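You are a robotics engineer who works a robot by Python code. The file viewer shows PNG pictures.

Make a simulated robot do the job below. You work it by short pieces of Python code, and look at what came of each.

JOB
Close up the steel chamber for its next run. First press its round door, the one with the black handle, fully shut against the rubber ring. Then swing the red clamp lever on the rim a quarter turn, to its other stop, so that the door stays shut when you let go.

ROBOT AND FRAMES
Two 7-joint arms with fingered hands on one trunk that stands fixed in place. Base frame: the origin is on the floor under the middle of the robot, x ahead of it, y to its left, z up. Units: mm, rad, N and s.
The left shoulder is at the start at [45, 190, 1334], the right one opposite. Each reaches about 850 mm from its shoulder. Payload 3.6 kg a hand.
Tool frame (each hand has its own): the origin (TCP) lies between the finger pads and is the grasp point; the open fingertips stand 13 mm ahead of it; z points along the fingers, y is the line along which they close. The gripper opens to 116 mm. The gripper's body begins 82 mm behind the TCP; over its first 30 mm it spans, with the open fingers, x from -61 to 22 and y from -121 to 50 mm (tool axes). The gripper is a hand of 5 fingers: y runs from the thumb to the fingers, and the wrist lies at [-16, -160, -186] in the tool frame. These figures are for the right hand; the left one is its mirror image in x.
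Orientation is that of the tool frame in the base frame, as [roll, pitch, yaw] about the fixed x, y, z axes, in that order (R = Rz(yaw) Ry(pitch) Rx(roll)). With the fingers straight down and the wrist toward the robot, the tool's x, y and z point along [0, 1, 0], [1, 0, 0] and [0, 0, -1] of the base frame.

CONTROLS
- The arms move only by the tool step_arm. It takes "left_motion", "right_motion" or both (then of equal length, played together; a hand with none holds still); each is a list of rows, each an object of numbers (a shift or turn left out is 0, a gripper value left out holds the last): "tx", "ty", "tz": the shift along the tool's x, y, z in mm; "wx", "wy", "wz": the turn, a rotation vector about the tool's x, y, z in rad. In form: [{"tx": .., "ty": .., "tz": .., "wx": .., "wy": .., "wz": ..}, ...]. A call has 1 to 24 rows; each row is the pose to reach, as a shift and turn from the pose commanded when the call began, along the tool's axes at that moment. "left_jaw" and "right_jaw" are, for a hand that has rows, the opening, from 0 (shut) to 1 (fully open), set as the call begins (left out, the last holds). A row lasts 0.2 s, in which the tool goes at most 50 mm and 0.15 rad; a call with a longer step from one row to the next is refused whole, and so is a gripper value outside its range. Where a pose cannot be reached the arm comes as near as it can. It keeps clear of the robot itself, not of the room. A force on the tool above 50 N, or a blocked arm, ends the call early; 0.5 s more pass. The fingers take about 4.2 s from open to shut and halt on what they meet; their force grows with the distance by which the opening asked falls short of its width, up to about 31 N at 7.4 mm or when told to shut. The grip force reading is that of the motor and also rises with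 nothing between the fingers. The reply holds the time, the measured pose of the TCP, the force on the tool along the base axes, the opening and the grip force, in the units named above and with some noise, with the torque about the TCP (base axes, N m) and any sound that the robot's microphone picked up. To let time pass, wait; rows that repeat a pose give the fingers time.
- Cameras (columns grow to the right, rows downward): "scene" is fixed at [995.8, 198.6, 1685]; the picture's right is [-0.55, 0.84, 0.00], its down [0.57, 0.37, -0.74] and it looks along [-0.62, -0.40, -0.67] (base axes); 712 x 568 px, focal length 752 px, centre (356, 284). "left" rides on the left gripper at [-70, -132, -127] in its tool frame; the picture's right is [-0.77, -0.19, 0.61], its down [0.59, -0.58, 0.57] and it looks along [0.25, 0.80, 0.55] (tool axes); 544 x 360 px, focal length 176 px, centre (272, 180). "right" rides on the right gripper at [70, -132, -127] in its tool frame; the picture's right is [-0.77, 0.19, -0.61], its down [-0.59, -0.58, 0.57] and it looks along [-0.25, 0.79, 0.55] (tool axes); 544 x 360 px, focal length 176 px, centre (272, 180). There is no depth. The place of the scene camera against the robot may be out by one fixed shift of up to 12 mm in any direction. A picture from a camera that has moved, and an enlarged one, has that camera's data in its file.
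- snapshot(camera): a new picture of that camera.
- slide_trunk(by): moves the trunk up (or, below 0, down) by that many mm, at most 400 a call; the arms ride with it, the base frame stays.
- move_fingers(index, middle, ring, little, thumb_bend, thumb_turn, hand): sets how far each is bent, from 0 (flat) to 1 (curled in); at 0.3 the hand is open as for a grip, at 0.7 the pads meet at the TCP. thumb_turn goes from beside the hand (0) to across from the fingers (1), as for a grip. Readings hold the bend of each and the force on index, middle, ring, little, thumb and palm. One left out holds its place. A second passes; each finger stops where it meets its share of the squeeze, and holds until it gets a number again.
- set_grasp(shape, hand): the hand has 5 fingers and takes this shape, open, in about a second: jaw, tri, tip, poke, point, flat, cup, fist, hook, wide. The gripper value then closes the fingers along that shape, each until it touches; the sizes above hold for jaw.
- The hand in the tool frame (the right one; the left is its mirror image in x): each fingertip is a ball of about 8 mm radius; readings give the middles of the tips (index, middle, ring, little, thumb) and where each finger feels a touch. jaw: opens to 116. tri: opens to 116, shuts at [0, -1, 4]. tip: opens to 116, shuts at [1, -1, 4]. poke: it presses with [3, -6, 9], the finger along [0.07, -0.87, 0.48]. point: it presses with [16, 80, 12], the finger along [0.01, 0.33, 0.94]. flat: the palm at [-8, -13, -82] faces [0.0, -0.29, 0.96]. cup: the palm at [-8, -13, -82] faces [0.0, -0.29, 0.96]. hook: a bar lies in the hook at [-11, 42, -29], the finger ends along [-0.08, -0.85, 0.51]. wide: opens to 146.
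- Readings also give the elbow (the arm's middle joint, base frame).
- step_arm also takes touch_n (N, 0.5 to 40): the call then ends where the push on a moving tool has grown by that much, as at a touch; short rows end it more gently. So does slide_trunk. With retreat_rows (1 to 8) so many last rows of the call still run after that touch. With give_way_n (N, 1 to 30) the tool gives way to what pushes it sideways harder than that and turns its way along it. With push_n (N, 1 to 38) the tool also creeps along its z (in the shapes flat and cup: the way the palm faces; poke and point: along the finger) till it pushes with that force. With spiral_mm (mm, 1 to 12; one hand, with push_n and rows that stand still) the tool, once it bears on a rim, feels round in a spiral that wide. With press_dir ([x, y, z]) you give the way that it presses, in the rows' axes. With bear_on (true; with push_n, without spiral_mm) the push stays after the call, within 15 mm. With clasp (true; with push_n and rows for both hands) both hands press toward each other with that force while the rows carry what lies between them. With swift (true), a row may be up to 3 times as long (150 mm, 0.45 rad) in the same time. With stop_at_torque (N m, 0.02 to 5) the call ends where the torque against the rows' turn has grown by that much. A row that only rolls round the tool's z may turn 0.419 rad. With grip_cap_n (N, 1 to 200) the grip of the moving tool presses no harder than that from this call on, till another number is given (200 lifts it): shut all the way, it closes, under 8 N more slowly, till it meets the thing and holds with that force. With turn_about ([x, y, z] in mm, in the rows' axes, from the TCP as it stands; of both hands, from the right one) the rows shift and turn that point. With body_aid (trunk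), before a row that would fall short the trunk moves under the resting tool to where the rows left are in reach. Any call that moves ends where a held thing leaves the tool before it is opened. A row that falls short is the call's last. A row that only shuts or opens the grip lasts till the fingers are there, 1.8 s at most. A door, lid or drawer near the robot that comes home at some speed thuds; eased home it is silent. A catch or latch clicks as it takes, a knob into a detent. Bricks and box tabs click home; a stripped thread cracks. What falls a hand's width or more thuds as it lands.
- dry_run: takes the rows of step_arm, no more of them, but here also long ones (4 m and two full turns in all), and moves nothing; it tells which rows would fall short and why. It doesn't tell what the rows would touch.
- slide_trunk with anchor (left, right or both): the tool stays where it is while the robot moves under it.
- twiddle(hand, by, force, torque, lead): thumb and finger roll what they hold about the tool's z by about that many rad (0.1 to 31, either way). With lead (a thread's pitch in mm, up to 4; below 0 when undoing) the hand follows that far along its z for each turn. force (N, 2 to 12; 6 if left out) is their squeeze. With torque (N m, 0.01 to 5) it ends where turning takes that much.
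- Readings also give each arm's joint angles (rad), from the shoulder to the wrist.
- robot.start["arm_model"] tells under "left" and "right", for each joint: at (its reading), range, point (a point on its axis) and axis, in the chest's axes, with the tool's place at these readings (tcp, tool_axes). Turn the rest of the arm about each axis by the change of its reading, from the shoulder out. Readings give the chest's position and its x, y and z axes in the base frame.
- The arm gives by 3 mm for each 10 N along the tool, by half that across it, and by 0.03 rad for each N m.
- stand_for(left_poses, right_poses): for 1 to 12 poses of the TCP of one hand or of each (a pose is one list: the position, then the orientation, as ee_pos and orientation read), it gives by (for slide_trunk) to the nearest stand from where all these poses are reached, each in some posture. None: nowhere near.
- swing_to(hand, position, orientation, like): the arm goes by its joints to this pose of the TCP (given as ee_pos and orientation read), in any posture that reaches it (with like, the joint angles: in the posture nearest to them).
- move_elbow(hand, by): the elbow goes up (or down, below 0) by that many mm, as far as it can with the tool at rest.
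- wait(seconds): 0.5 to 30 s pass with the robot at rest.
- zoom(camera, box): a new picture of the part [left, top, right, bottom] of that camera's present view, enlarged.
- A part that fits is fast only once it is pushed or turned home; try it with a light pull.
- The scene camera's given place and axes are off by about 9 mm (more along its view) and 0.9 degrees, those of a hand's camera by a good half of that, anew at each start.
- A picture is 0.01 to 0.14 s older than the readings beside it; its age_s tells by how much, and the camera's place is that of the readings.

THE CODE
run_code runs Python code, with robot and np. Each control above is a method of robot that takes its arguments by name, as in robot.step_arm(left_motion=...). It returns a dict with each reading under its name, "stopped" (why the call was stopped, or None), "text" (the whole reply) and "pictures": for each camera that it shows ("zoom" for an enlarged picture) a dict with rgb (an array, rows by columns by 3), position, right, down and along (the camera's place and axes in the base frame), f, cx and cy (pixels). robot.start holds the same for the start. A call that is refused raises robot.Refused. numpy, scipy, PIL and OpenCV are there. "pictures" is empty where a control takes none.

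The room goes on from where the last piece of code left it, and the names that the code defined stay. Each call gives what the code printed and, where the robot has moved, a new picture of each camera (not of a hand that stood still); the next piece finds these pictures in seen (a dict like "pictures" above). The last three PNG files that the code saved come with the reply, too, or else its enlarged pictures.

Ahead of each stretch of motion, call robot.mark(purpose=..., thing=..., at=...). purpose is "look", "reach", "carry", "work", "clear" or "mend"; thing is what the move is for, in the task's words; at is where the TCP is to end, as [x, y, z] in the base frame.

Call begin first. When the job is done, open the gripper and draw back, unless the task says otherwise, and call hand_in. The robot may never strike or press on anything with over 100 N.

Request:
begin()

```text
The code runs in /workdir/runs/start0.
time_s: 0.0
left_ee_pos: [489.1, 175.4, 1291.6]
left_orientation: [-3.138, 0.0, 1.572]
left_ft_force: [0.4, -0.3, -1.1]
left_moment: [0.0, 0.02, -0.02]
left_opening: 116.0
left_gripper_force: 0.1
left_shape: jaw
left_bend: [0.3, 0.3, 0.3, 0.3, 0.3, 0.98]
left_finger forces: [0.0, 0.1, 0.0, 0.0, 0.0, 0.0]
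left_fingertips: [[-9.5, 65.9, 4.5], [9.6, 65.5, 4.2], [28.2, 66.1, 0.1], [44.8, 66.2, -19.3], [0.6, -67.2, 4.2]]
left_joint angles: [1.014, 0.883, -0.183, 2.218, 0.897, -2.009, 0.878]
left_elbow: [283.8, 383.4, 1266.5]
right_ee_pos: [469.9, -216.0, 1350.8]
right_orientation: [3.141, -0.001, 1.571]
right_ft_force: [-0.2, -0.6, 0.2]
right_moment: [-0.01, -0.03, 0.03]
right_opening: 116.0
right_gripper_force: 0.1
right_shape: jaw
right_bend: [0.3, 0.3, 0.3, 0.3, 0.3, 0.98]
right_finger forces: [0.0, 0.1, 0.0, 0.1, 0.0, 0.0]
right_fingertips: [[8.4, 66.2, 5.2], [-10.6, 66.5, 4.7], [-28.3, 65.7, -0.2], [-44.6, 65.3, -20.3], [0.1, -65.9, 3.8]]
right_joint angles: [1.18, 1.333, -0.326, 2.168, 1.292, -1.733, 0.965]
right_elbow: [210.1, -450.3, 1374.5]
trunk travel left (down, up): [-518.0, 245.0]
chest position: [7.6, -0.7, 1323.8]
chest axes: [[0.9997, 0.0, -0.0246], [0.0, 1.0, 0.0001], [0.0246, -0.0001, 0.9997]]
at 0 s; pictures: scene, right, left
```

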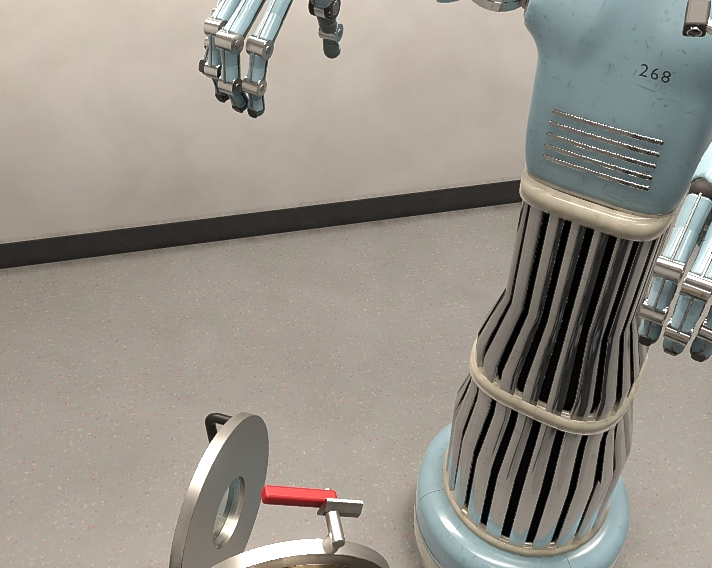

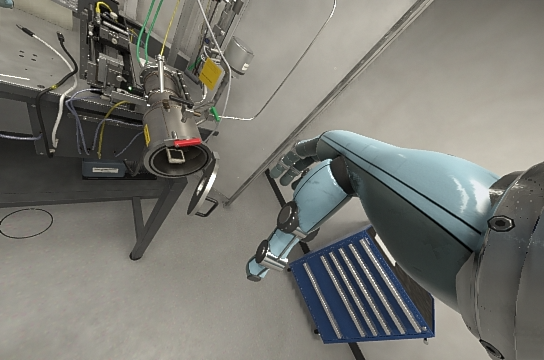

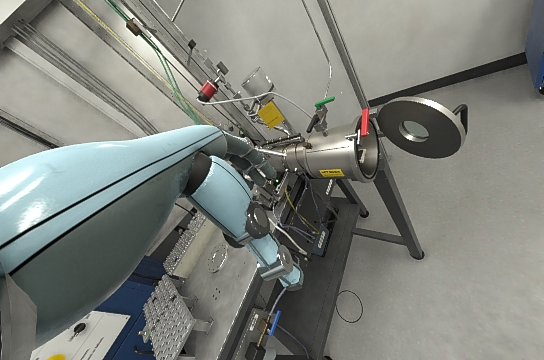

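```python
from PIL import Image
import json
S=robot.start
print(S.keys())
for k,p in S['pictures'].items():
    print(k,{kk:(np.round(v,4).tolist() if kk!='rgb' else v.shape) for kk,v in p.items()})
print(S['arm_model'])
z1=robot.zoom(camera='scene',box=[150,388,400,568])
z2=robot.zoom(camera='right',box=[125,115,245,225])
z3=robot.zoom(camera='left',box=[325,80,485,195])
for z in (z1,z2,z3):
    print(z['text'])
    p=z['pictures']['zoom']
    print({kk:(np.round(v,4).tolist() if kk!='rgb' else v.shape) for kk,v in p.items()})
```

```text
dict_keys(['stopped', 'text', 'time_s', 'left_ee_pos', 'left_orientation', 'left_ft_force', 'left_moment', 'left_opening', 'left_gripper_force', 'left_shape', 'left_bend', 'left_finger forces', 'left_fingertips', 'left_joint angles', 'left_elbow', 'right_ee_pos', 'right_orientation', 'right_ft_force', 'right_moment', 'right_opening', 'right_gripper_force', 'right_shape', 'right_bend', 'right_finger forces', 'right_fingertips', 'right_joint angles', 'right_elbow', 'trunk travel left (down, up)', 'chest position', 'chest axes', 'pictures', 'arm_model'])
scene {'position': [995.8, 198.6, 1685.0], 'right': [-0.5457, 0.838, 0.0], 'down': [0.5652, 0.368, -0.7383], 'along': [-0.6187, -0.4029, -0.6745], 'f': 751.6, 'cx': 356.0, 'cy': 284.0, 'age_s': 0.092, 'rgb': (568, 712, 3)}
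right {'position': [336.5, -146.8, 1477.7], 'right': [0.1878, -0.7685, 0.6117], 'down': [-0.5769, -0.5904, -0.5644], 'along': [0.7949, -0.2469, -0.5542], 'f': 175.5, 'cx': 272.0, 'cy': 180.0, 'age_s': 0.03, 'rgb': (360, 544, 3)}
left {'position': [358.7, 105.9, 1418.2], 'right': [-0.1874, -0.7693, -0.6108], 'down': [-0.578, 0.5892, -0.5647], 'along': [0.7942, 0.2472, -0.555], 'f': 175.5, 'cx': 272.0, 'cy': 180.0, 'age_s': 0.036, 'rgb': (360, 544, 3)}
{'left': {'at': [1.01351, 0.88366, -0.18413, 2.21762, 0.89727, -2.008, 0.8772], 'range': [[-1.15192, 2.96706], [-0.40143, 2.56563], [-2.56563, 2.56563], [0.03491, 2.51327], [-2.86234, 2.86234], [-2.00713, 2.00713], [-3.00197, 3.00197]], 'point': [[19.6, 124.7, 0.1], [36.7, 189.9, 9.2], [103.0, 251.4, -15.1], [275.3, 383.8, -51.1], [307.6, 328.3, 21.1], [318.7, 191.9, 161.2], [360.4, 192.0, 125.4]], 'axis': [[0.0001, -0.9554, -0.2955], [0.5287, -0.2507, 0.8109], [-0.7082, -0.6569, 0.2587], [0.3631, -0.6532, -0.6645], [-0.0563, 0.6964, -0.7154], [-0.5004, -0.6397, -0.5834], [-0.7588, -0.0004, 0.6513]], 'slides': [False, False, False, False, False, False, False], 'tcp': [483.1, 175.8, -21.2], 'tool_axes': [[-0.0007, 1.0, -0.0002], [0.9997, 0.0007, 0.0237], [0.0237, -0.0002, -0.9997]]}, 'right': {'at': [1.18037, 1.33308, -0.3262, 2.16735, 1.29207, -1.73311, 0.96569], 'range': [[-1.15192, 2.96706], [-0.40143, 2.56563], [-2.56563, 2.56563], [0.03491, 2.51327], [-2.86234, 2.86234], [-2.00713, 2.00713], [-3.00197, 3.00197]], 'point': [[19.6, -124.5, 0.1], [38.2, -188.9, 12.0], [82.6, -271.0, 18.4], [203.9, -451.6, 53.2], [247.8, -391.7, 115.1], [295.2, -232.7, 219.2], [337.0, -232.7, 183.4]], 'axis': [[-0.0001, -0.9553, 0.2956], [-0.3803, -0.2733, -0.8835], [0.4737, -0.8781, 0.0677], [-0.6306, -0.2845, 0.7221], [0.2424, 0.8117, 0.5315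], [0.5353, -0.5688, 0.6245], [0.7593, 0.0001, -0.6508]], 'slides': [False, False, False, False, False, False, False], 'tcp': [459.9, -216.5, 36.9], 'tool_axes': [[-0.0001, 1.0, 0.0001], [0.9997, 0.0001, 0.0245], [0.0245, 0.0001, -0.9997]]}}
2.85 times; it has an f, cx and cy of its own
{'position': [995.8, 198.6, 1685.0], 'right': [-0.5457, 0.838, 0.0], 'down': [0.5652, 0.368, -0.7383], 'along': [-0.6187, -0.4029, -0.6745], 'f': 2140.7, 'cx': 586.7, 'cy': -240.8, 'age_s': 0.092, 'rgb': (568, 712, 3)}
3.27 times; it has an f, cx and cy of its own
{'position': [336.5, -146.8, 1477.7], 'right': [0.1878, -0.7685, 0.6117], 'down': [-0.5769, -0.5904, -0.5644], 'along': [0.7949, -0.2469, -0.5542], 'f': 574.2, 'cx': 556.7, 'cy': 212.7, 'age_s': 0.03, 'rgb': (360, 544, 3)}
3.13 times; it has an f, cx and cy of its own
{'position': [358.7, 105.9, 1418.2], 'right': [-0.1874, -0.7693, -0.6108], 'down': [-0.578, 0.5892, -0.5647], 'along': [0.7942, 0.2472, -0.555], 'f': 549.3, 'cx': -144.3, 'cy': 313.0, 'age_s': 0.036, 'rgb': (360, 544, 3)}
at 0 s; pictures: 002_zoom.png, 003_zoom.png, 004_zoom.png
```

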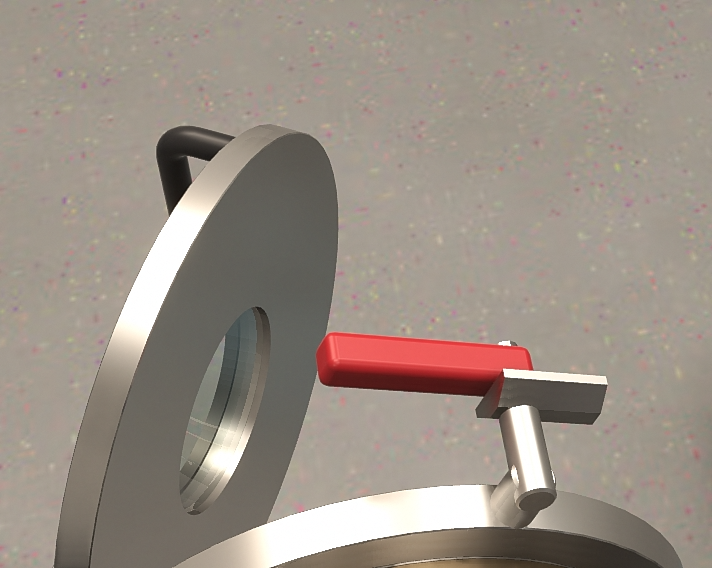

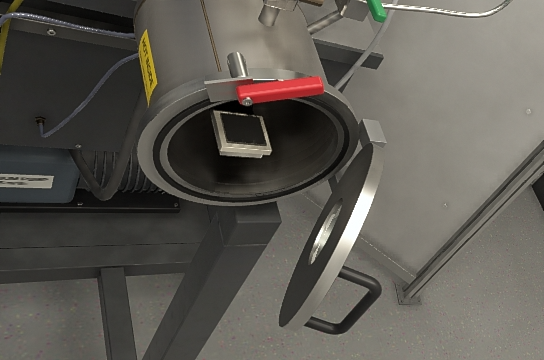

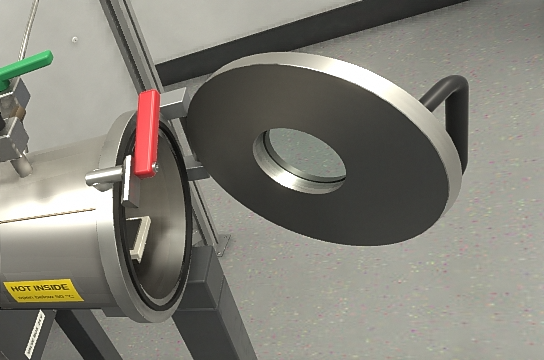

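```python
Z={}
def zz(name,cam,box,scale=2):
    z=robot.zoom(camera=cam,box=box); p=z['pictures']['zoom']; Z[name]=p
    im=Image.fromarray(p['rgb']); 
    im=im.resize((im.width*scale,im.height*scale),Image.LANCZOS); im.save(name+'.png')
    print(name,p['f'],p['cx'],p['cy'],p['rgb'].shape)
    return p
Z['s1']=z1['pictures']['zoom'];Z['r1']=z2['pictures']['zoom'];Z['l1']=z3['pictures']['zoom']
zz('r2','right',[138,126,228,186])
zz('l2','left',[325,100,445,185])
zz('r3','right',[160,155,250,220])
```

```text
r2 1052.8 806.0 324.0 (360, 544, 3)
l2 743.1 -206.6 338.8 (360, 544, 3)
r3 971.8 643.1 138.5 (360, 544, 3)
at 0 s; pictures: r2.png, l2.png, r3.png
```

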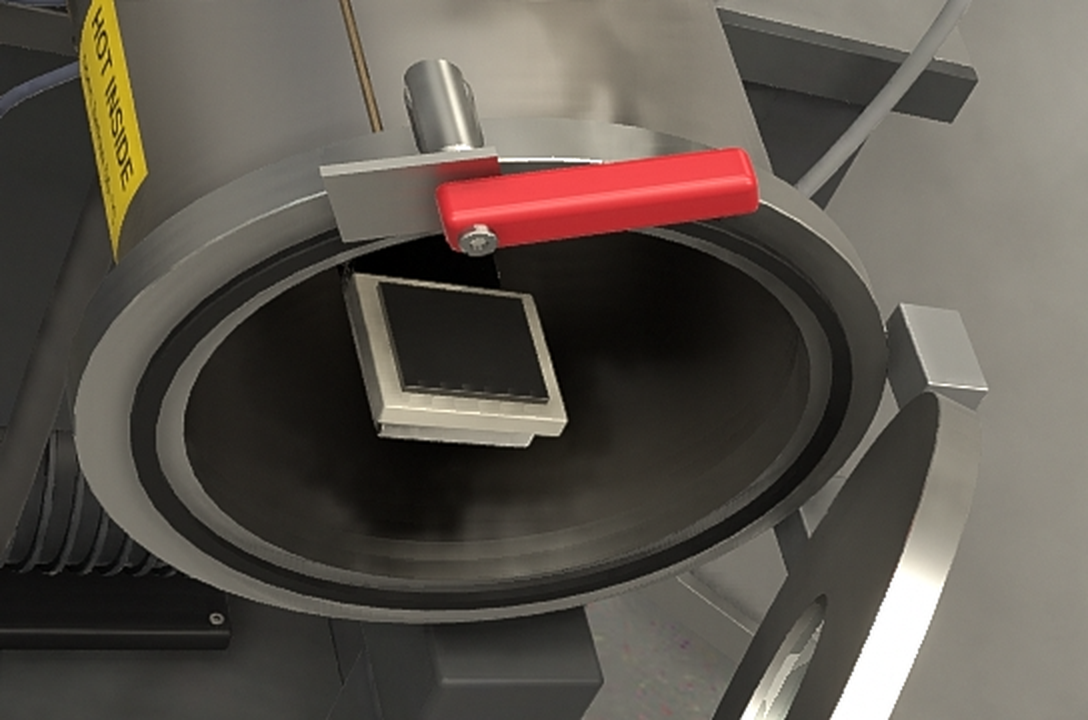

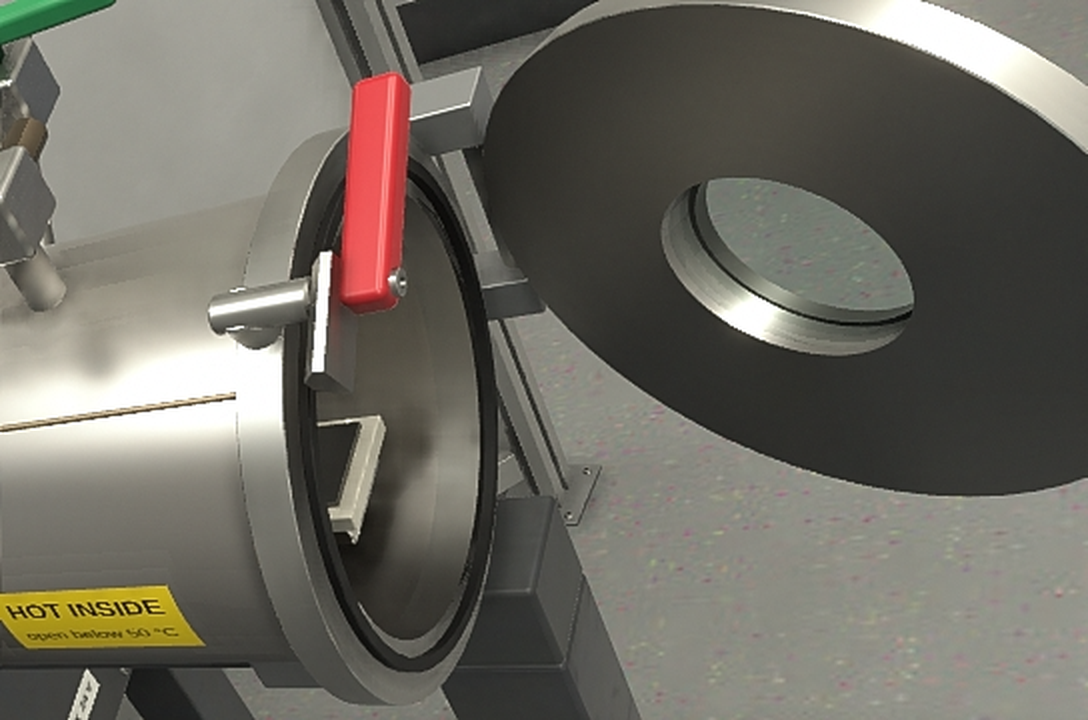

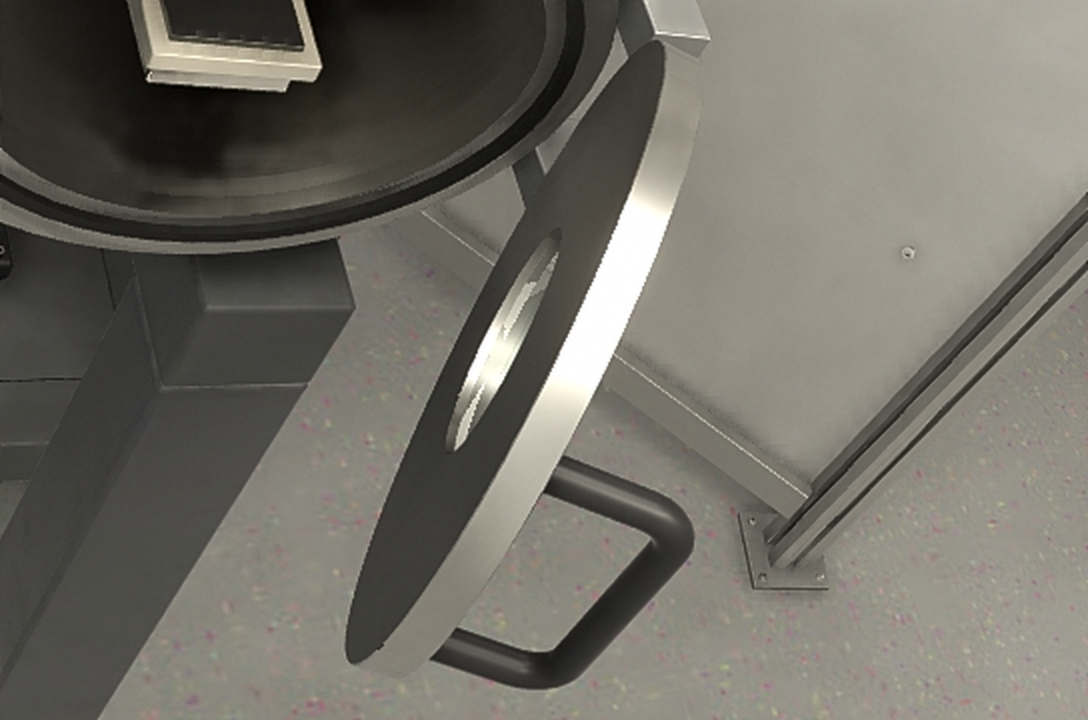

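```python
from scipy.optimize import least_squares
from scipy.spatial.transform import Rotation as Rot
np.set_printoptions(precision=3,suppress=True,linewidth=160)
def ray(p,uv):
    d=np.array(p['along'])+np.array(p['right'])*(uv[0]-p['cx'])/p['f']+np.array(p['down'])*(uv[1]-p['cy'])/p['f']
    return np.array(p['position'],float),d/np.linalg.norm(d)
def proj(p,X):
    X=np.atleast_2d(X)-np.array(p['position'])
    z=X@np.array(p['along'])
    return np.c_[p['cx']+p['f']*(X@np.array(p['right']))/z,p['cy']+p['f']*(X@np.array(p['down']))/z]
def tri(*obs):
    A=np.zeros((3,3));b=np.zeros(3);rs=[]
    for n,uv in obs:
        o,d=ray(Z[n],uv);M=np.eye(3)-np.outer(d,d);A+=M;b+=M@o;rs.append((o,M))
    X=np.linalg.solve(A,b)
    return X,[round(float(np.linalg.norm(M@(X-o))),1) for o,M in rs]
h=lambda a,b:(a/2,b/2)
print('screw',tri(('r2',h(478,241)),('l2',h(399,283))))
print('screw3',tri(('r2',h(478,241)),('l2',h(399,283)),('s1',(507,346))))
print('post rear',tri(('r2',h(432,78)),('l2',h(214,314)),('s1',(537,500))))
print('lever end top',tri(('r2',h(745,160)),('l2',h(378,76)),('s1',(326,345))))
print('tab corner top front',tri(('r2',h(323,177)),('l2',h(324,373)),('s1',(606,376))))
print('tab corner top rear',tri(('r2',h(320,167)),('l2',h(312,373)),('s1',(607,385))))
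print('tab corner2 top front',tri(('r2',h(497,157)),('l2',h(331,252)),('s1',(504,369))))
print('hinge block top corner front-out',tri(('r2',h(988,389)),('l2',h(481,67))))
print('hinge block top corner front-in',tri(('r2',h(927,387)),('l2',h(470,104))))
print('handle top corner',tri(('r3',h(675,525)),('l1',(457,83)),('s1',(172,143))))
```

```text
screw (array([ 691.027,  -22.546, 1132.102]), [3.3, 3.3])
screw3 (array([ 706.044,  -21.094, 1118.059]), [4.9, 7.9, 4.5])
post rear (array([ 742.788,   14.504, 1117.686]), [4.5, 7.7, 4.4])
lever end top (array([ 748.124,  -52.568, 1147.831]), [6.4, 8.9, 4.4])
tab corner top front (array([ 697.225,    8.702, 1115.487]), [5.0, 7.9, 4.4])
tab corner top rear (array([ 699.584,   10.714, 1115.554]), [4.9, 7.9, 4.4])
tab corner2 top front (array([ 718.913,  -13.134, 1130.126]), [4.8, 8.1, 4.7])
hinge block top corner front-out (array([ 807.17 , -115.947, 1085.907]), [3.8, 3.8])
hinge block top corner front-in (array([ 794.924, -103.488, 1084.868]), [3.0, 3.0])
handle top corner (array([ 670.312, -193.858, 1057.05 ]), [7.8, 11.1, 5.1])
at 0 s; pictures: none, as the robot has not moved
```

```python
zz('s2','scene',[255,470,378,568],scale=2)
zz('s3','scene',[160,400,280,496],scale=2)
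zz('l3','left',[372,92,476,161])
```

```text
s2 4350.9 584.7 -1076.0 (568, 712, 3)
s3 4447.2 1160.7 -686.3 (568, 712, 3)
l3 915.5 -521.0 459.1 (360, 544, 3)
at 0 s; pictures: s2.png, s3.png, l3.png
```

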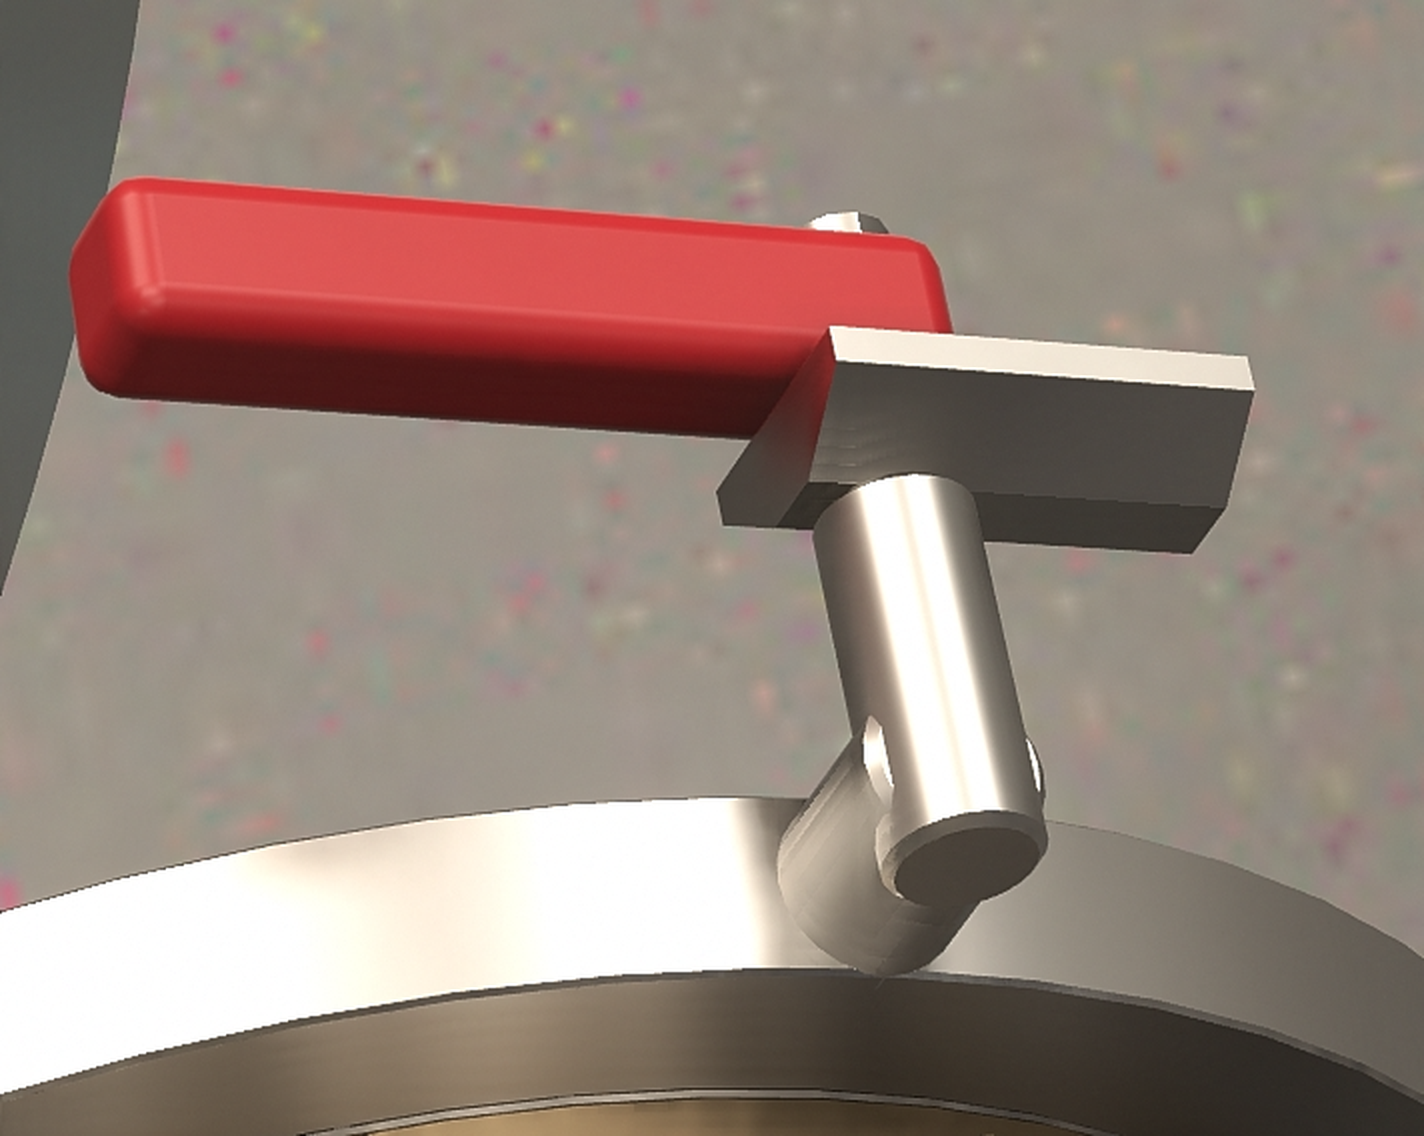

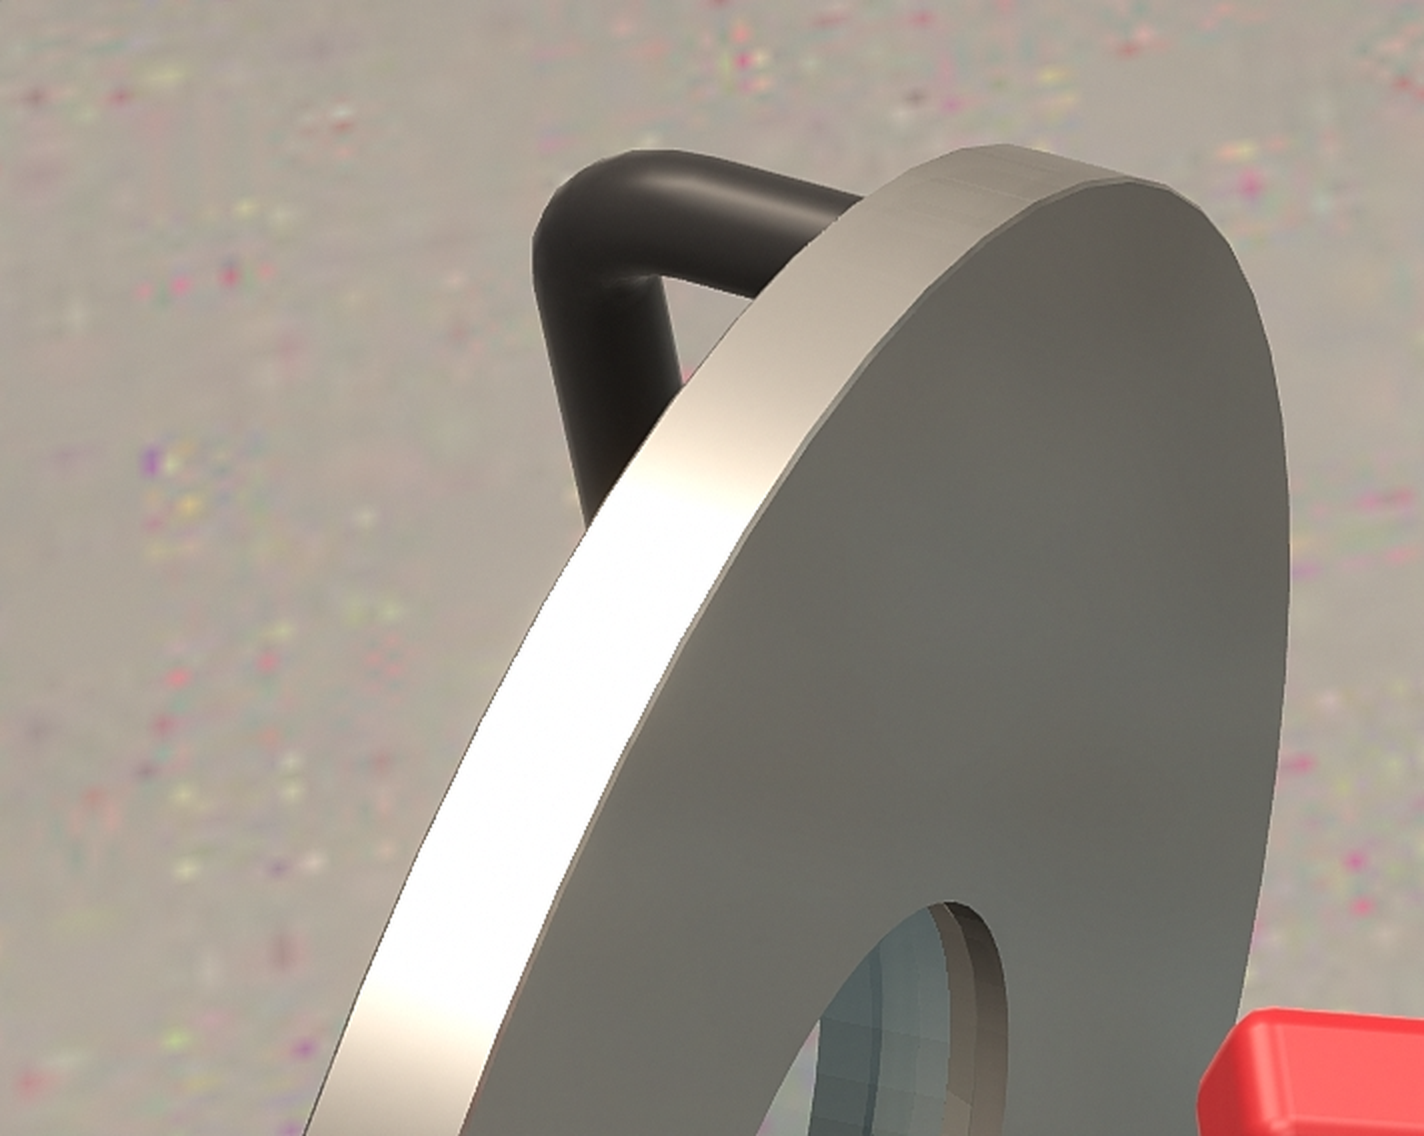

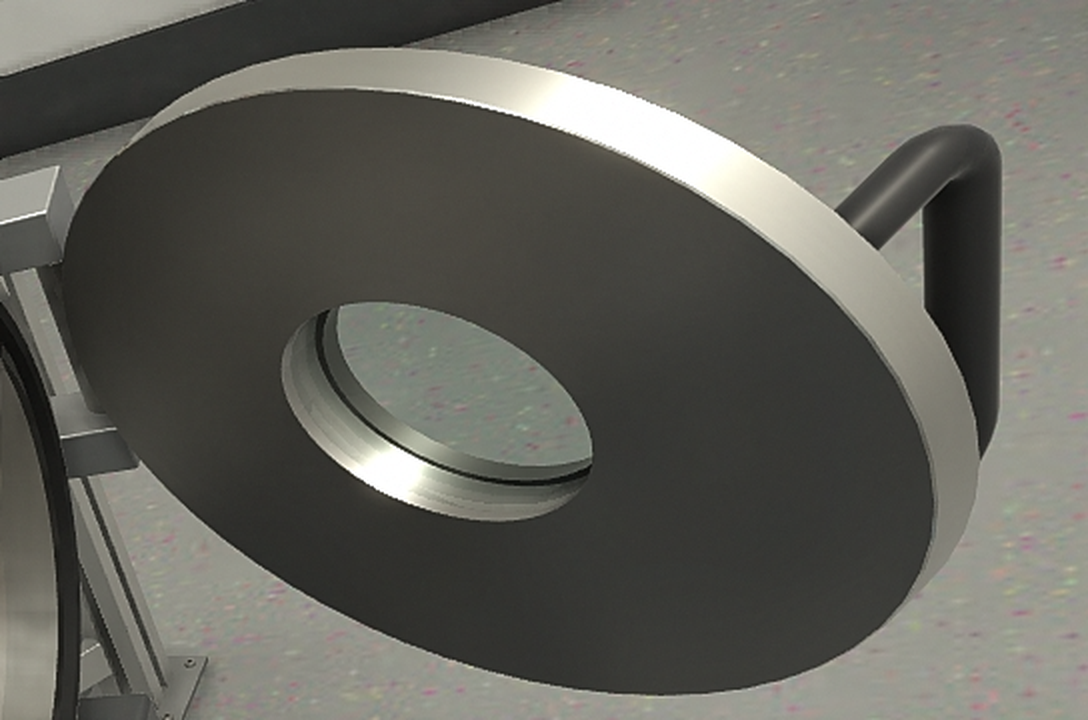

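```python
zz('s4','scene',[190,0,350,128],scale=2)
zz('s5','scene',[592,280,712,376],scale=2)
zz('l4','left',[325,100,415,160])
```

```text
s4 3335.4 737.6 1260.2 (568, 712, 3)
s5 4447.2 -1394.3 23.7 (568, 712, 3)
l4 1052.8 -316.0 480.0 (360, 544, 3)
at 0 s; pictures: s4.png, s5.png, l4.png
```

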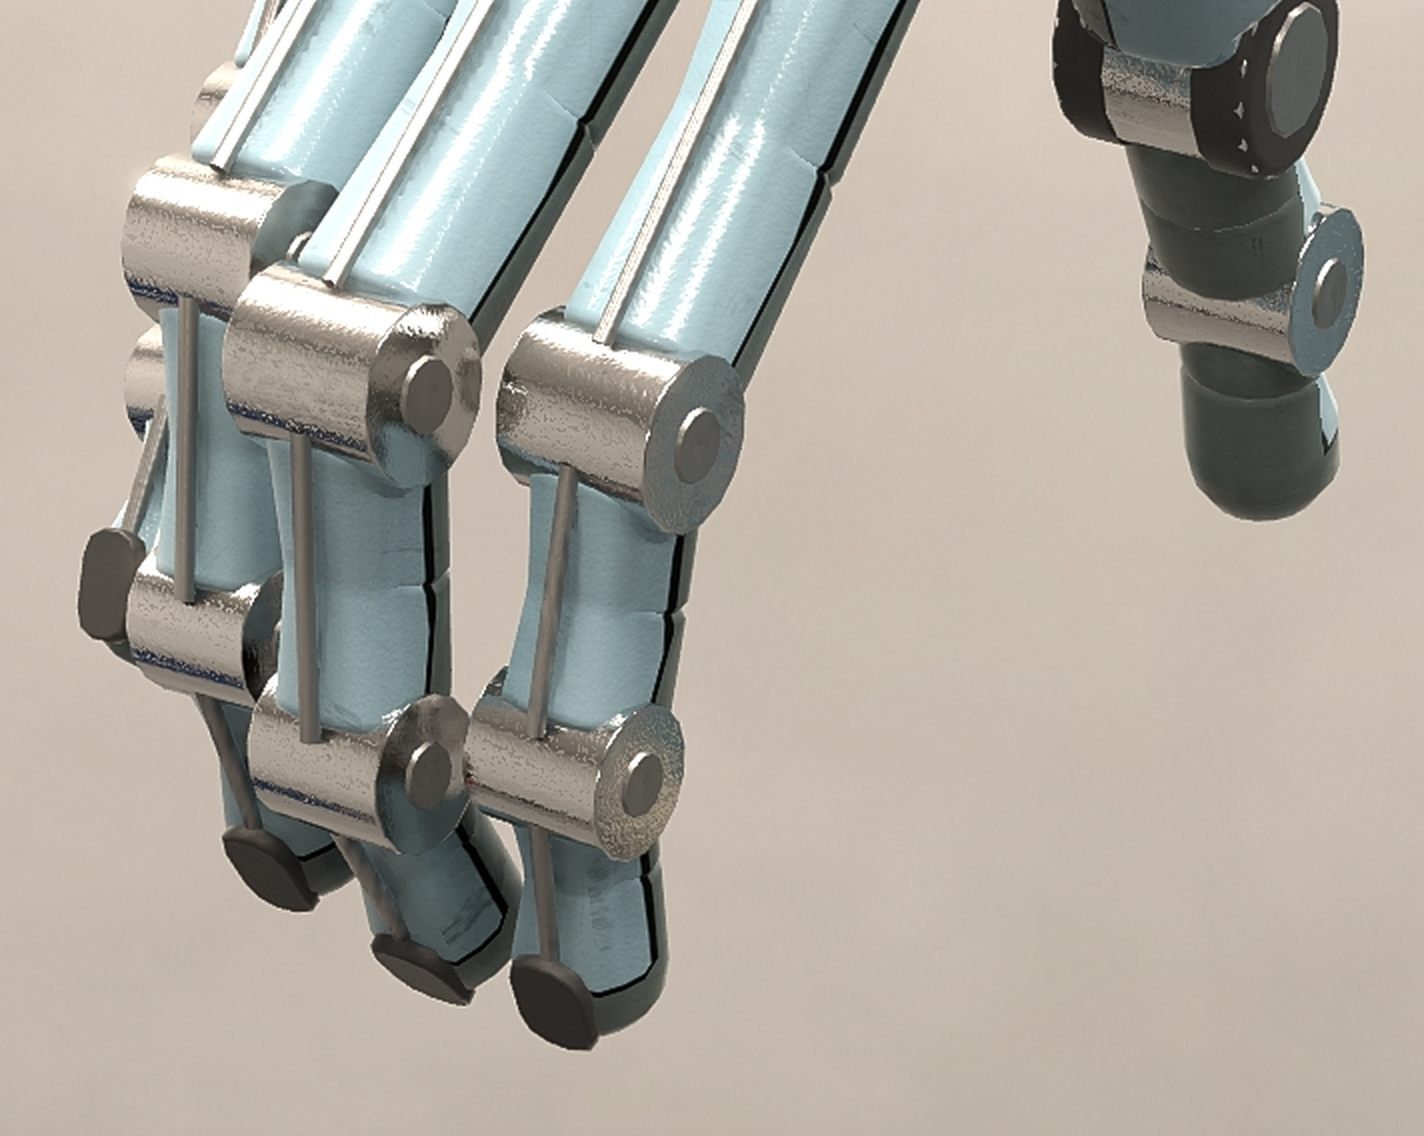

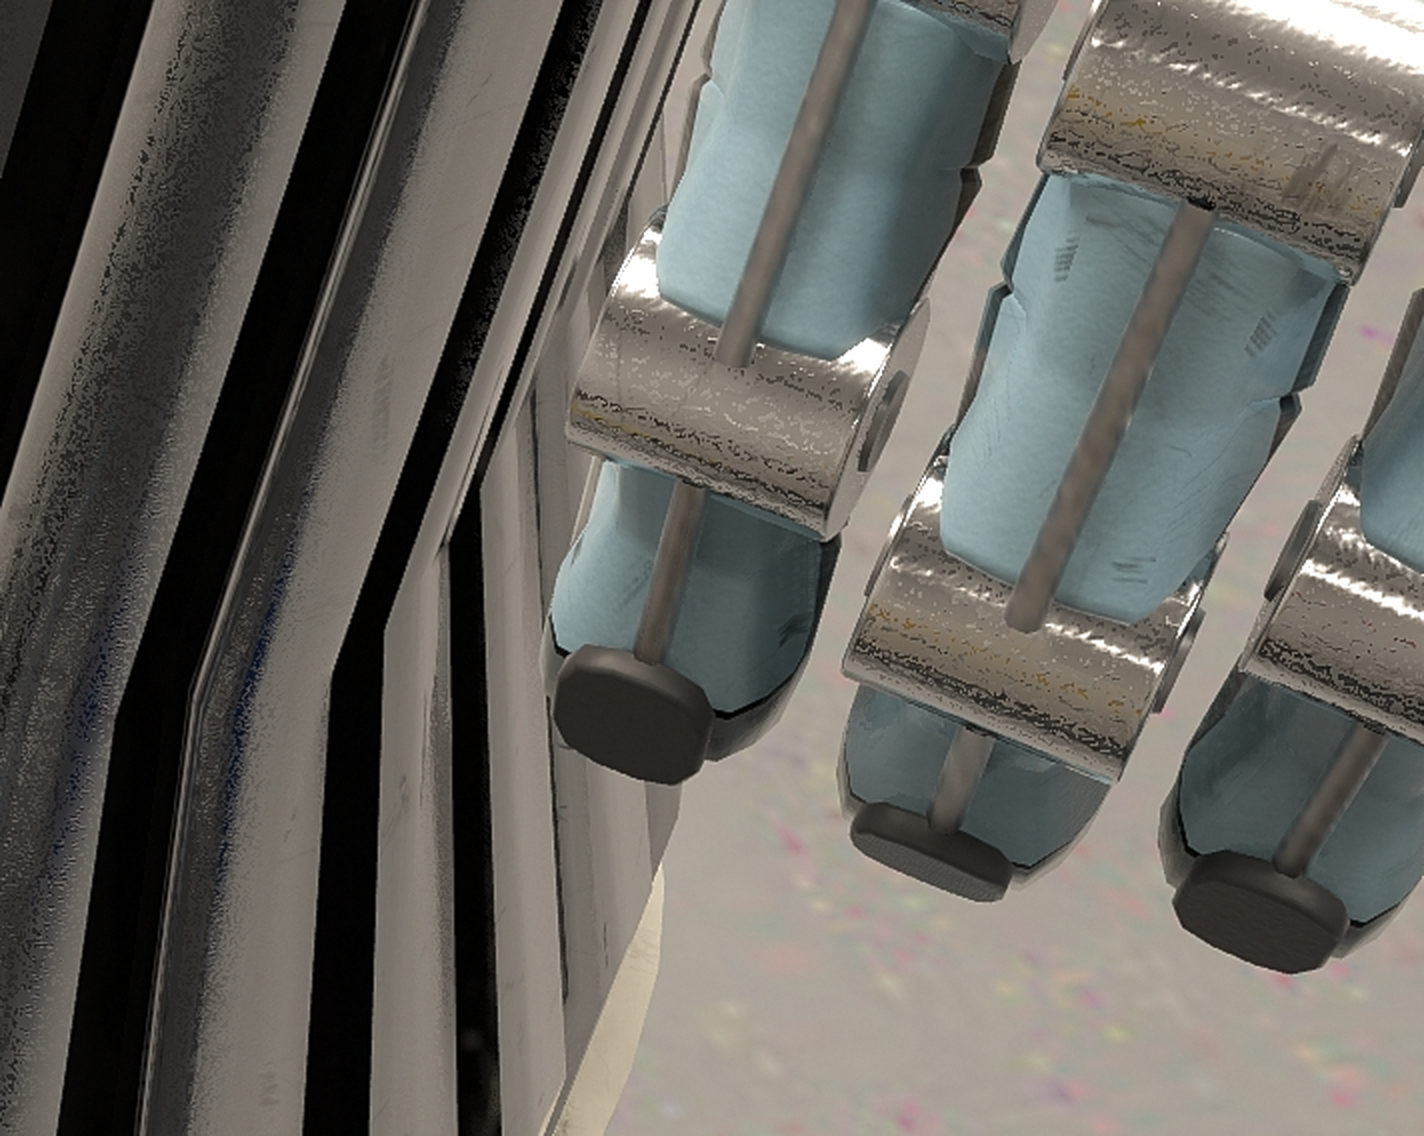

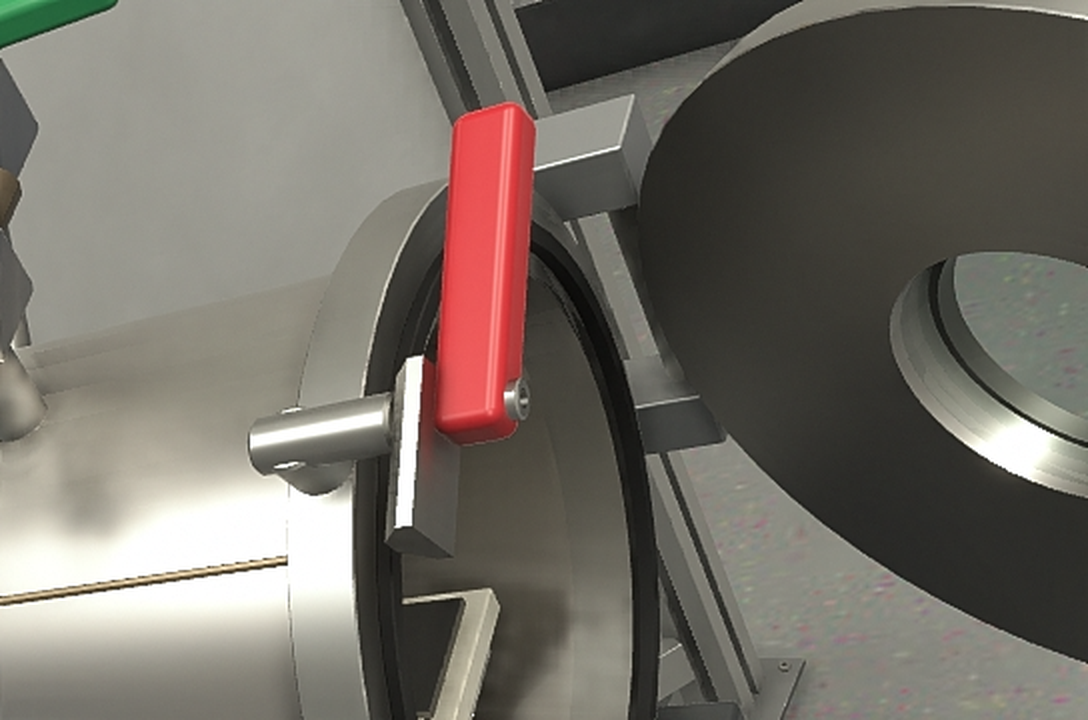

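```python
def Rrpy(o): return Rot.from_euler('xyz',o).as_matrix()
def tipsW(r,side):
    return np.array(r[side+'_ee_pos'])+np.array(r[side+'_fingertips'])@Rrpy(r[side+'_orientation']).T
def floor(n,uv,z=0):
    o,d=ray(Z[n],uv); return o+d*(z-o[2])/d[2]
for uv in [(752,521),(762,577),(821,577)]: print('r',floor('r3',h(*uv),8))
for uv in [(588,471),(570,516)]: print('l',floor('l2',h(*uv),8))
print(proj(Z['s4'],tipsW(S,'right'))*2); print(proj(Z['s5'],tipsW(S,'left'))*2)
```

```text
r [1579.547 -350.243    8.   ]
r [1530.792 -385.149    8.   ]
r [1569.581 -434.292    8.   ]
l [1547.089 -454.633    8.   ]
l [1510.319 -405.913    8.   ]
[[ 593.04   956.042]
 [ 445.374  902.403]
 [ 312.32   810.156]
 [ 169.215  587.182]
 [1261.227  439.391]]
[[ 631.934  573.557]
 [ 943.818  687.742]
 [1271.006  769.351]
 [1665.46   657.084]
 [1349.946 -506.233]]
at 0 s; pictures: none, as the robot has not moved
```

```python
import cv2
camof=lambda n:{'s':'scene','r':'right','l':'left'}[n[0]]
def corr(p,e):
    # e: 3 shift (camera axes), 3 rot (camera axes)
    A=np.array([p['right'],p['down'],p['along']]).T
    q=dict(p); q['position']=np.array(p['position'])+A@e[:3]
    A2=A@Rot.from_rotvec(e[3:6]).as_matrix()
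    q['right'],q['down'],q['along']=A2.T
    return q
P0=dict(Cx=750,Cy=-20,Cz=1030,psi=0.7,Rf=95,tf=16,Dx=700,Dy=-135,dpsi=1.8,Rd=95,td=14,Rw=32,
        phi=2.0,Rp=110,hs=60,hd=45,hh=40,scr=45,prear=-15)
free=dict(A=[697,9,1115],B=[700,11,1115],Cc=[719,-13,1130],D=[721,-11,1130],f1=[1520,-395,8],f2=[1560,-445,8],hb1=[807,-116,1085],hb2=[795,-103,1085])
pts={'A':[('s2',(1246,356)),('r2',(323,177)),('l4',(411,527))],
     'B':[('s2',(1254,391)),('r2',(320,167)),('l4',(395,528))],
     'Cc':[('s2',(830,326)),('r2',(497,157)),('l4',(422,356))],
     'D':[('s2',(835,361)),('r2',(494,148)),('l4',(408,357))],
     'f1':[('r3',(762,577)),('l2',(570,516))],'f2':[('r3',(821,577)),('l2',(588,471)),('l4',(784,666))],
     'hb1':[('r2',(988,389)),('l4',(633,95))],'hb2':[('r2',(927,387)),('l4',(619,148))],
     'screw':[('r2',(478,241)),('l4',(521,400))],'prear':[('s2',(967,865))]}
circ={'ff':[('r2',[(75,410),(886,350),(780,520),(600,603),(420,623),(250,597),(130,528),(550,160)]),
            ('l2',[(283,400),(292,250),(340,140)]),('l4',[(353,520),(378,290),(440,190),(360,690)]),
            ('s2',[(0,912),(300,838),(600,802),(780,797),(1050,820),(1250,873),(1424,968)])],
      'fr':[('l2',[(237,400),(250,540),(260,210)]),('l4',[(287,560),(310,340),(350,245),(298,700)]),('s2',[(0,1092),(300,1018),(600,977),(780,968),(1050,984),(1250,1030),(1424,1104)]),('r2',[(550,118),(300,150),(200,195)])],
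      'di':[('l3',[(65,260),(110,165),(200,110),(340,88),(500,112),(700,196),(850,320),(920,440),(933,530),(890,620),(800,675),(660,694),(500,672),(300,590),(140,462)]),
            ('s3',[(462,1136),(560,890),(680,650),(800,450),(920,300),(1030,208),(1130,181),(1200,210),(1255,295),(1285,450),(1288,600),(1270,820),(1240,1010)]),
            ('r3',[(655,42),(665,70),(640,170),(590,295),(520,430),(440,570),(380,645),(355,662),(346,640),(370,540),(440,375),(520,225),(600,100)])],
      'do':[('l3',[(250,65),(380,47),(550,70),(700,125),(840,213),(925,305),(978,450),(965,535)]),
            ('s3',[(305,1136),(400,895),(500,680),(590,525),(690,380),(800,250),(900,175),(1000,144)]),
            ('r3',[(660,245),(615,355),(560,460),(500,560),(455,625)])],
      'dw':[('l3',[(281,370),(310,318),(380,301),(480,330),(560,390),(593,455),(560,505),(495,521),(400,498),(320,440)]),('s3',[(757,1136),(820,1015),(945,901),(1008,1030)])]}
lines={'htop':[('r3',[(555,477),(650,509)]),('l3',[(858,228),(920,165)]),('s3',[(800,245),(680,212)])],
       'hbar':[('r3',[(660,568),(575,657)]),('l3',[(962,210),(963,330)]),('s3',[(602,310),(625,410)])],
       'hbot':[('r3',[(445,645),(520,668)])]}
known=[('s4',(590,965),tipsW(S,'right')[0],1.5),('s4',(1260,450),tipsW(S,'right')[4],1.5),('s5',(680,635),tipsW(S,'left')[0],1.5)]
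up=np.array([0,0,1.])
def unpack(x):
    i=len(P0);P=dict(zip(P0,x[:i]));F={}
    for k in free: F[k]=x[i:i+3];i+=3
    E={}
    for c in ('scene','right','left'):E[c]=x[i:i+6];i+=6
    return P,F,E
def geom(P):
    C=np.array([P['Cx'],P['Cy'],P['Cz']]); a=np.array([np.cos(P['psi']),np.sin(P['psi']),0]); l=np.cross(up,a)
    D=np.array([P['Dx'],P['Dy'],P['Cz']]); da=np.array([np.cos(P['dpsi']),np.sin(P['dpsi']),0]); dl=np.cross(up,da)
    piv=C+P['Rp']*(-l*np.cos(P['phi'])+up*np.sin(P['phi']))
    return C,a,l,D,da,dl,piv
th=np.linspace(0,2*np.pi,361)
def circle(c,l,R): return c+R*(np.outer(np.cos(th),l)+np.outer(np.sin(th),up))
def polyd(Q,uv):
    A=Q[:-1];B=Q[1:];d=B-A;t=np.clip(((uv-A)*d).sum(1)/(d*d).sum(1),0,1);r=uv-(A+t[:,None]*d);n=np.linalg.norm(r,axis=1);i=n.argmin()
    return n[i]*np.sign(d[i,0]*r[i,1]-d[i,1]*r[i,0])
def curves(P):
    C,a,l,D,da,dl,piv=geom(P)
    hb=D+dl*P['hs']-da*P['td']; ho=hb-da*P['hd']
    return {'ff':circle(C,l,P['Rf']),'fr':circle(C+a*P['tf'],l,P['Rf']),'di':circle(D,dl,P['Rd']),'do':circle(D-da*P['td'],dl,P['Rd']),'dw':circle(D,dl,P['Rw']),
      'htop':np.array([hb+up*P['hh'],ho+up*P['hh']]),'hbot':np.array([hb-up*P['hh'],ho-up*P['hh']]),'hbar':np.array([ho+up*P['hh'],ho-up*P['hh']])}
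def res(x):
    P,F,E=unpack(x);C,a,l,D,da,dl,piv=geom(P)
    cams={n:corr(Z[n],E[camof(n)]) for n in Z}
    F=dict(F);F['screw']=piv-a*P['scr'];F['prear']=piv-a*P['prear']
    r=[]
    sig=lambda n:max(1.0,Z[n]['f']/2000)
    for k,ob in pts.items():
        for n,uv in ob: r+=list((proj(cams[n],F[k])[0]-np.array(uv)/2)/sig(n))
    cv=curves(P)
    for dct in (circ,lines):
        for k,ob in dct.items():
            for n,uvs in ob:
                Q=proj(cams[n],cv[k])
                r+=[polyd(Q,np.array(uv)/2)/sig(n)/1.3 for uv in uvs]
    for n,uv,X,s in known:
        dist=np.linalg.norm(X-cams[n]['position'])
        r+=list((proj(cams[n],X)[0]-np.array(uv)/2)*dist/Z[n]['f']/s)
    r+=[(F['f1'][2]-8)/5,(F['f2'][2]-8)/5,(F['hb1'][2]-F['hb2'][2])/0.5]
    r+=list(E['scene']/np.array([6,6,9,.009,.009,.009]))
    for c in('right','left'): r+=list(E[c]/np.array([2.5,2.5,4,.005,.005,.005]))
    return np.array(r)
x0=np.r_[list(P0.values()),np.ravel(list(free.values())),np.zeros(18)].astype(float)
sol=least_squares(res,x0,loss='soft_l1',x_scale='jac')
P,F,E=unpack(sol.x)
sd=np.sqrt(np.diag(np.linalg.inv(sol.jac.T@sol.jac)))
print({k:(round(v,3),round(s,3)) for (k,v),s in zip(P.items(),sd)});print(F);print(E);print(np.sqrt(np.mean(sol.fun**2)),np.abs(sol.fun).max())
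C,a,l,D,da,dl,piv=geom(P)
loc=lambda X:np.array([(X-C)@-a,(X-C)@l,(X-C)@up])
for k in F: print(k,loc(F[k]))
print('piv',piv,loc(piv),'D',loc(D),np.degrees(P['dpsi']-P['psi']))
```

```text
{'Cx': (np.float64(764.638), np.float64(1.884)), 'Cy': (np.float64(-27.345), np.float64(1.615)), 'Cz': (np.float64(1017.147), np.float64(2.663)), 'psi': (np.float64(0.78), np.float64(0.005)), 'Rf': (np.float64(96.976), np.float64(0.614)), 'tf': (np.float64(13.358), np.float64(0.231)), 'Dx': (np.float64(726.279), np.float64(1.866)), 'Dy': (np.float64(-125.494), np.float64(1.76)), 'dpsi': (np.float64(1.831), np.float64(0.004)), 'Rd': (np.float64(96.884), np.float64(0.505)), 'td': (np.float64(11.842), np.float64(0.214)), 'Rw': (np.float64(35.487), np.float64(0.309)), 'phi': (np.float64(2.005), np.float64(0.004)), 'Rp': (np.float64(111.648), np.float64(0.932)), 'hs': (np.float64(71.219), np.float64(0.458)), 'hd': (np.float64(40.215), np.float64(0.462)), 'hh': (np.float64(44.738), np.float64(0.563)), 'scr': (np.float64(37.11), np.float64(0.501)), 'prear': (np.float64(-13.719), np.float64(0.495))}
{'A': array([ 696.081,    9.706, 1116.433]), 'B': array([ 698.185,   11.748, 1116.499]), 'Cc': array([ 717.756,  -11.929, 1130.773]), 'D': array([ 719.795,  -10.099, 1130.707]), 'f1': array([1520.728, -394.654,    8.564]), 'f2': array([1559.857, -443.502,    8.039]), 'hb1': array([ 831.025, -117.187, 1066.587]), 'hb2': array([ 816.935, -103.935, 1066.559])}
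{'scene': array([-2.016, -2.045,  6.5  ,  0.002,  0.002, -0.001]), 'right': array([-0.854,  1.016, -0.482, -0.005,  0.002, -0.002]), 'left': array([-1.386,  1.192, 10.144, -0.003, -0.004, -0.006])}
0.5775381267373161 2.5480466508942117
A [22.715 74.545 99.286]
B [19.784 74.518 99.352]
Cc [ 22.508  43.92  113.626]
D [ 19.771  43.789 113.56 ]
f1 [ -279.56   -792.737 -1008.583]
f2 [ -273.053  -854.986 -1009.108]
hb1 [  15.938 -110.565   49.44 ]
hb2 [ 16.643 -91.236  49.412]
piv [ 731.615    6.068 1118.43 ] [  0.     46.979 101.283] D [ 96.276 -42.842   0.   ] 60.23979366667055
at 0 s; pictures: none, as the robot has not moved
```

```python
zz('r5','right',[135,50,255,150])
zz('l5','left',[270,85,390,185])
zz('r6','right',[100,130,280,280])
```

```text
r5 631.7 549.2 468.0 (360, 544, 3)
l5 631.7 63.2 342.0 (360, 544, 3)
r6 421.1 468.8 120.0 (360, 544, 3)
at 0 s; pictures: r5.png, l5.png, r6.png
```

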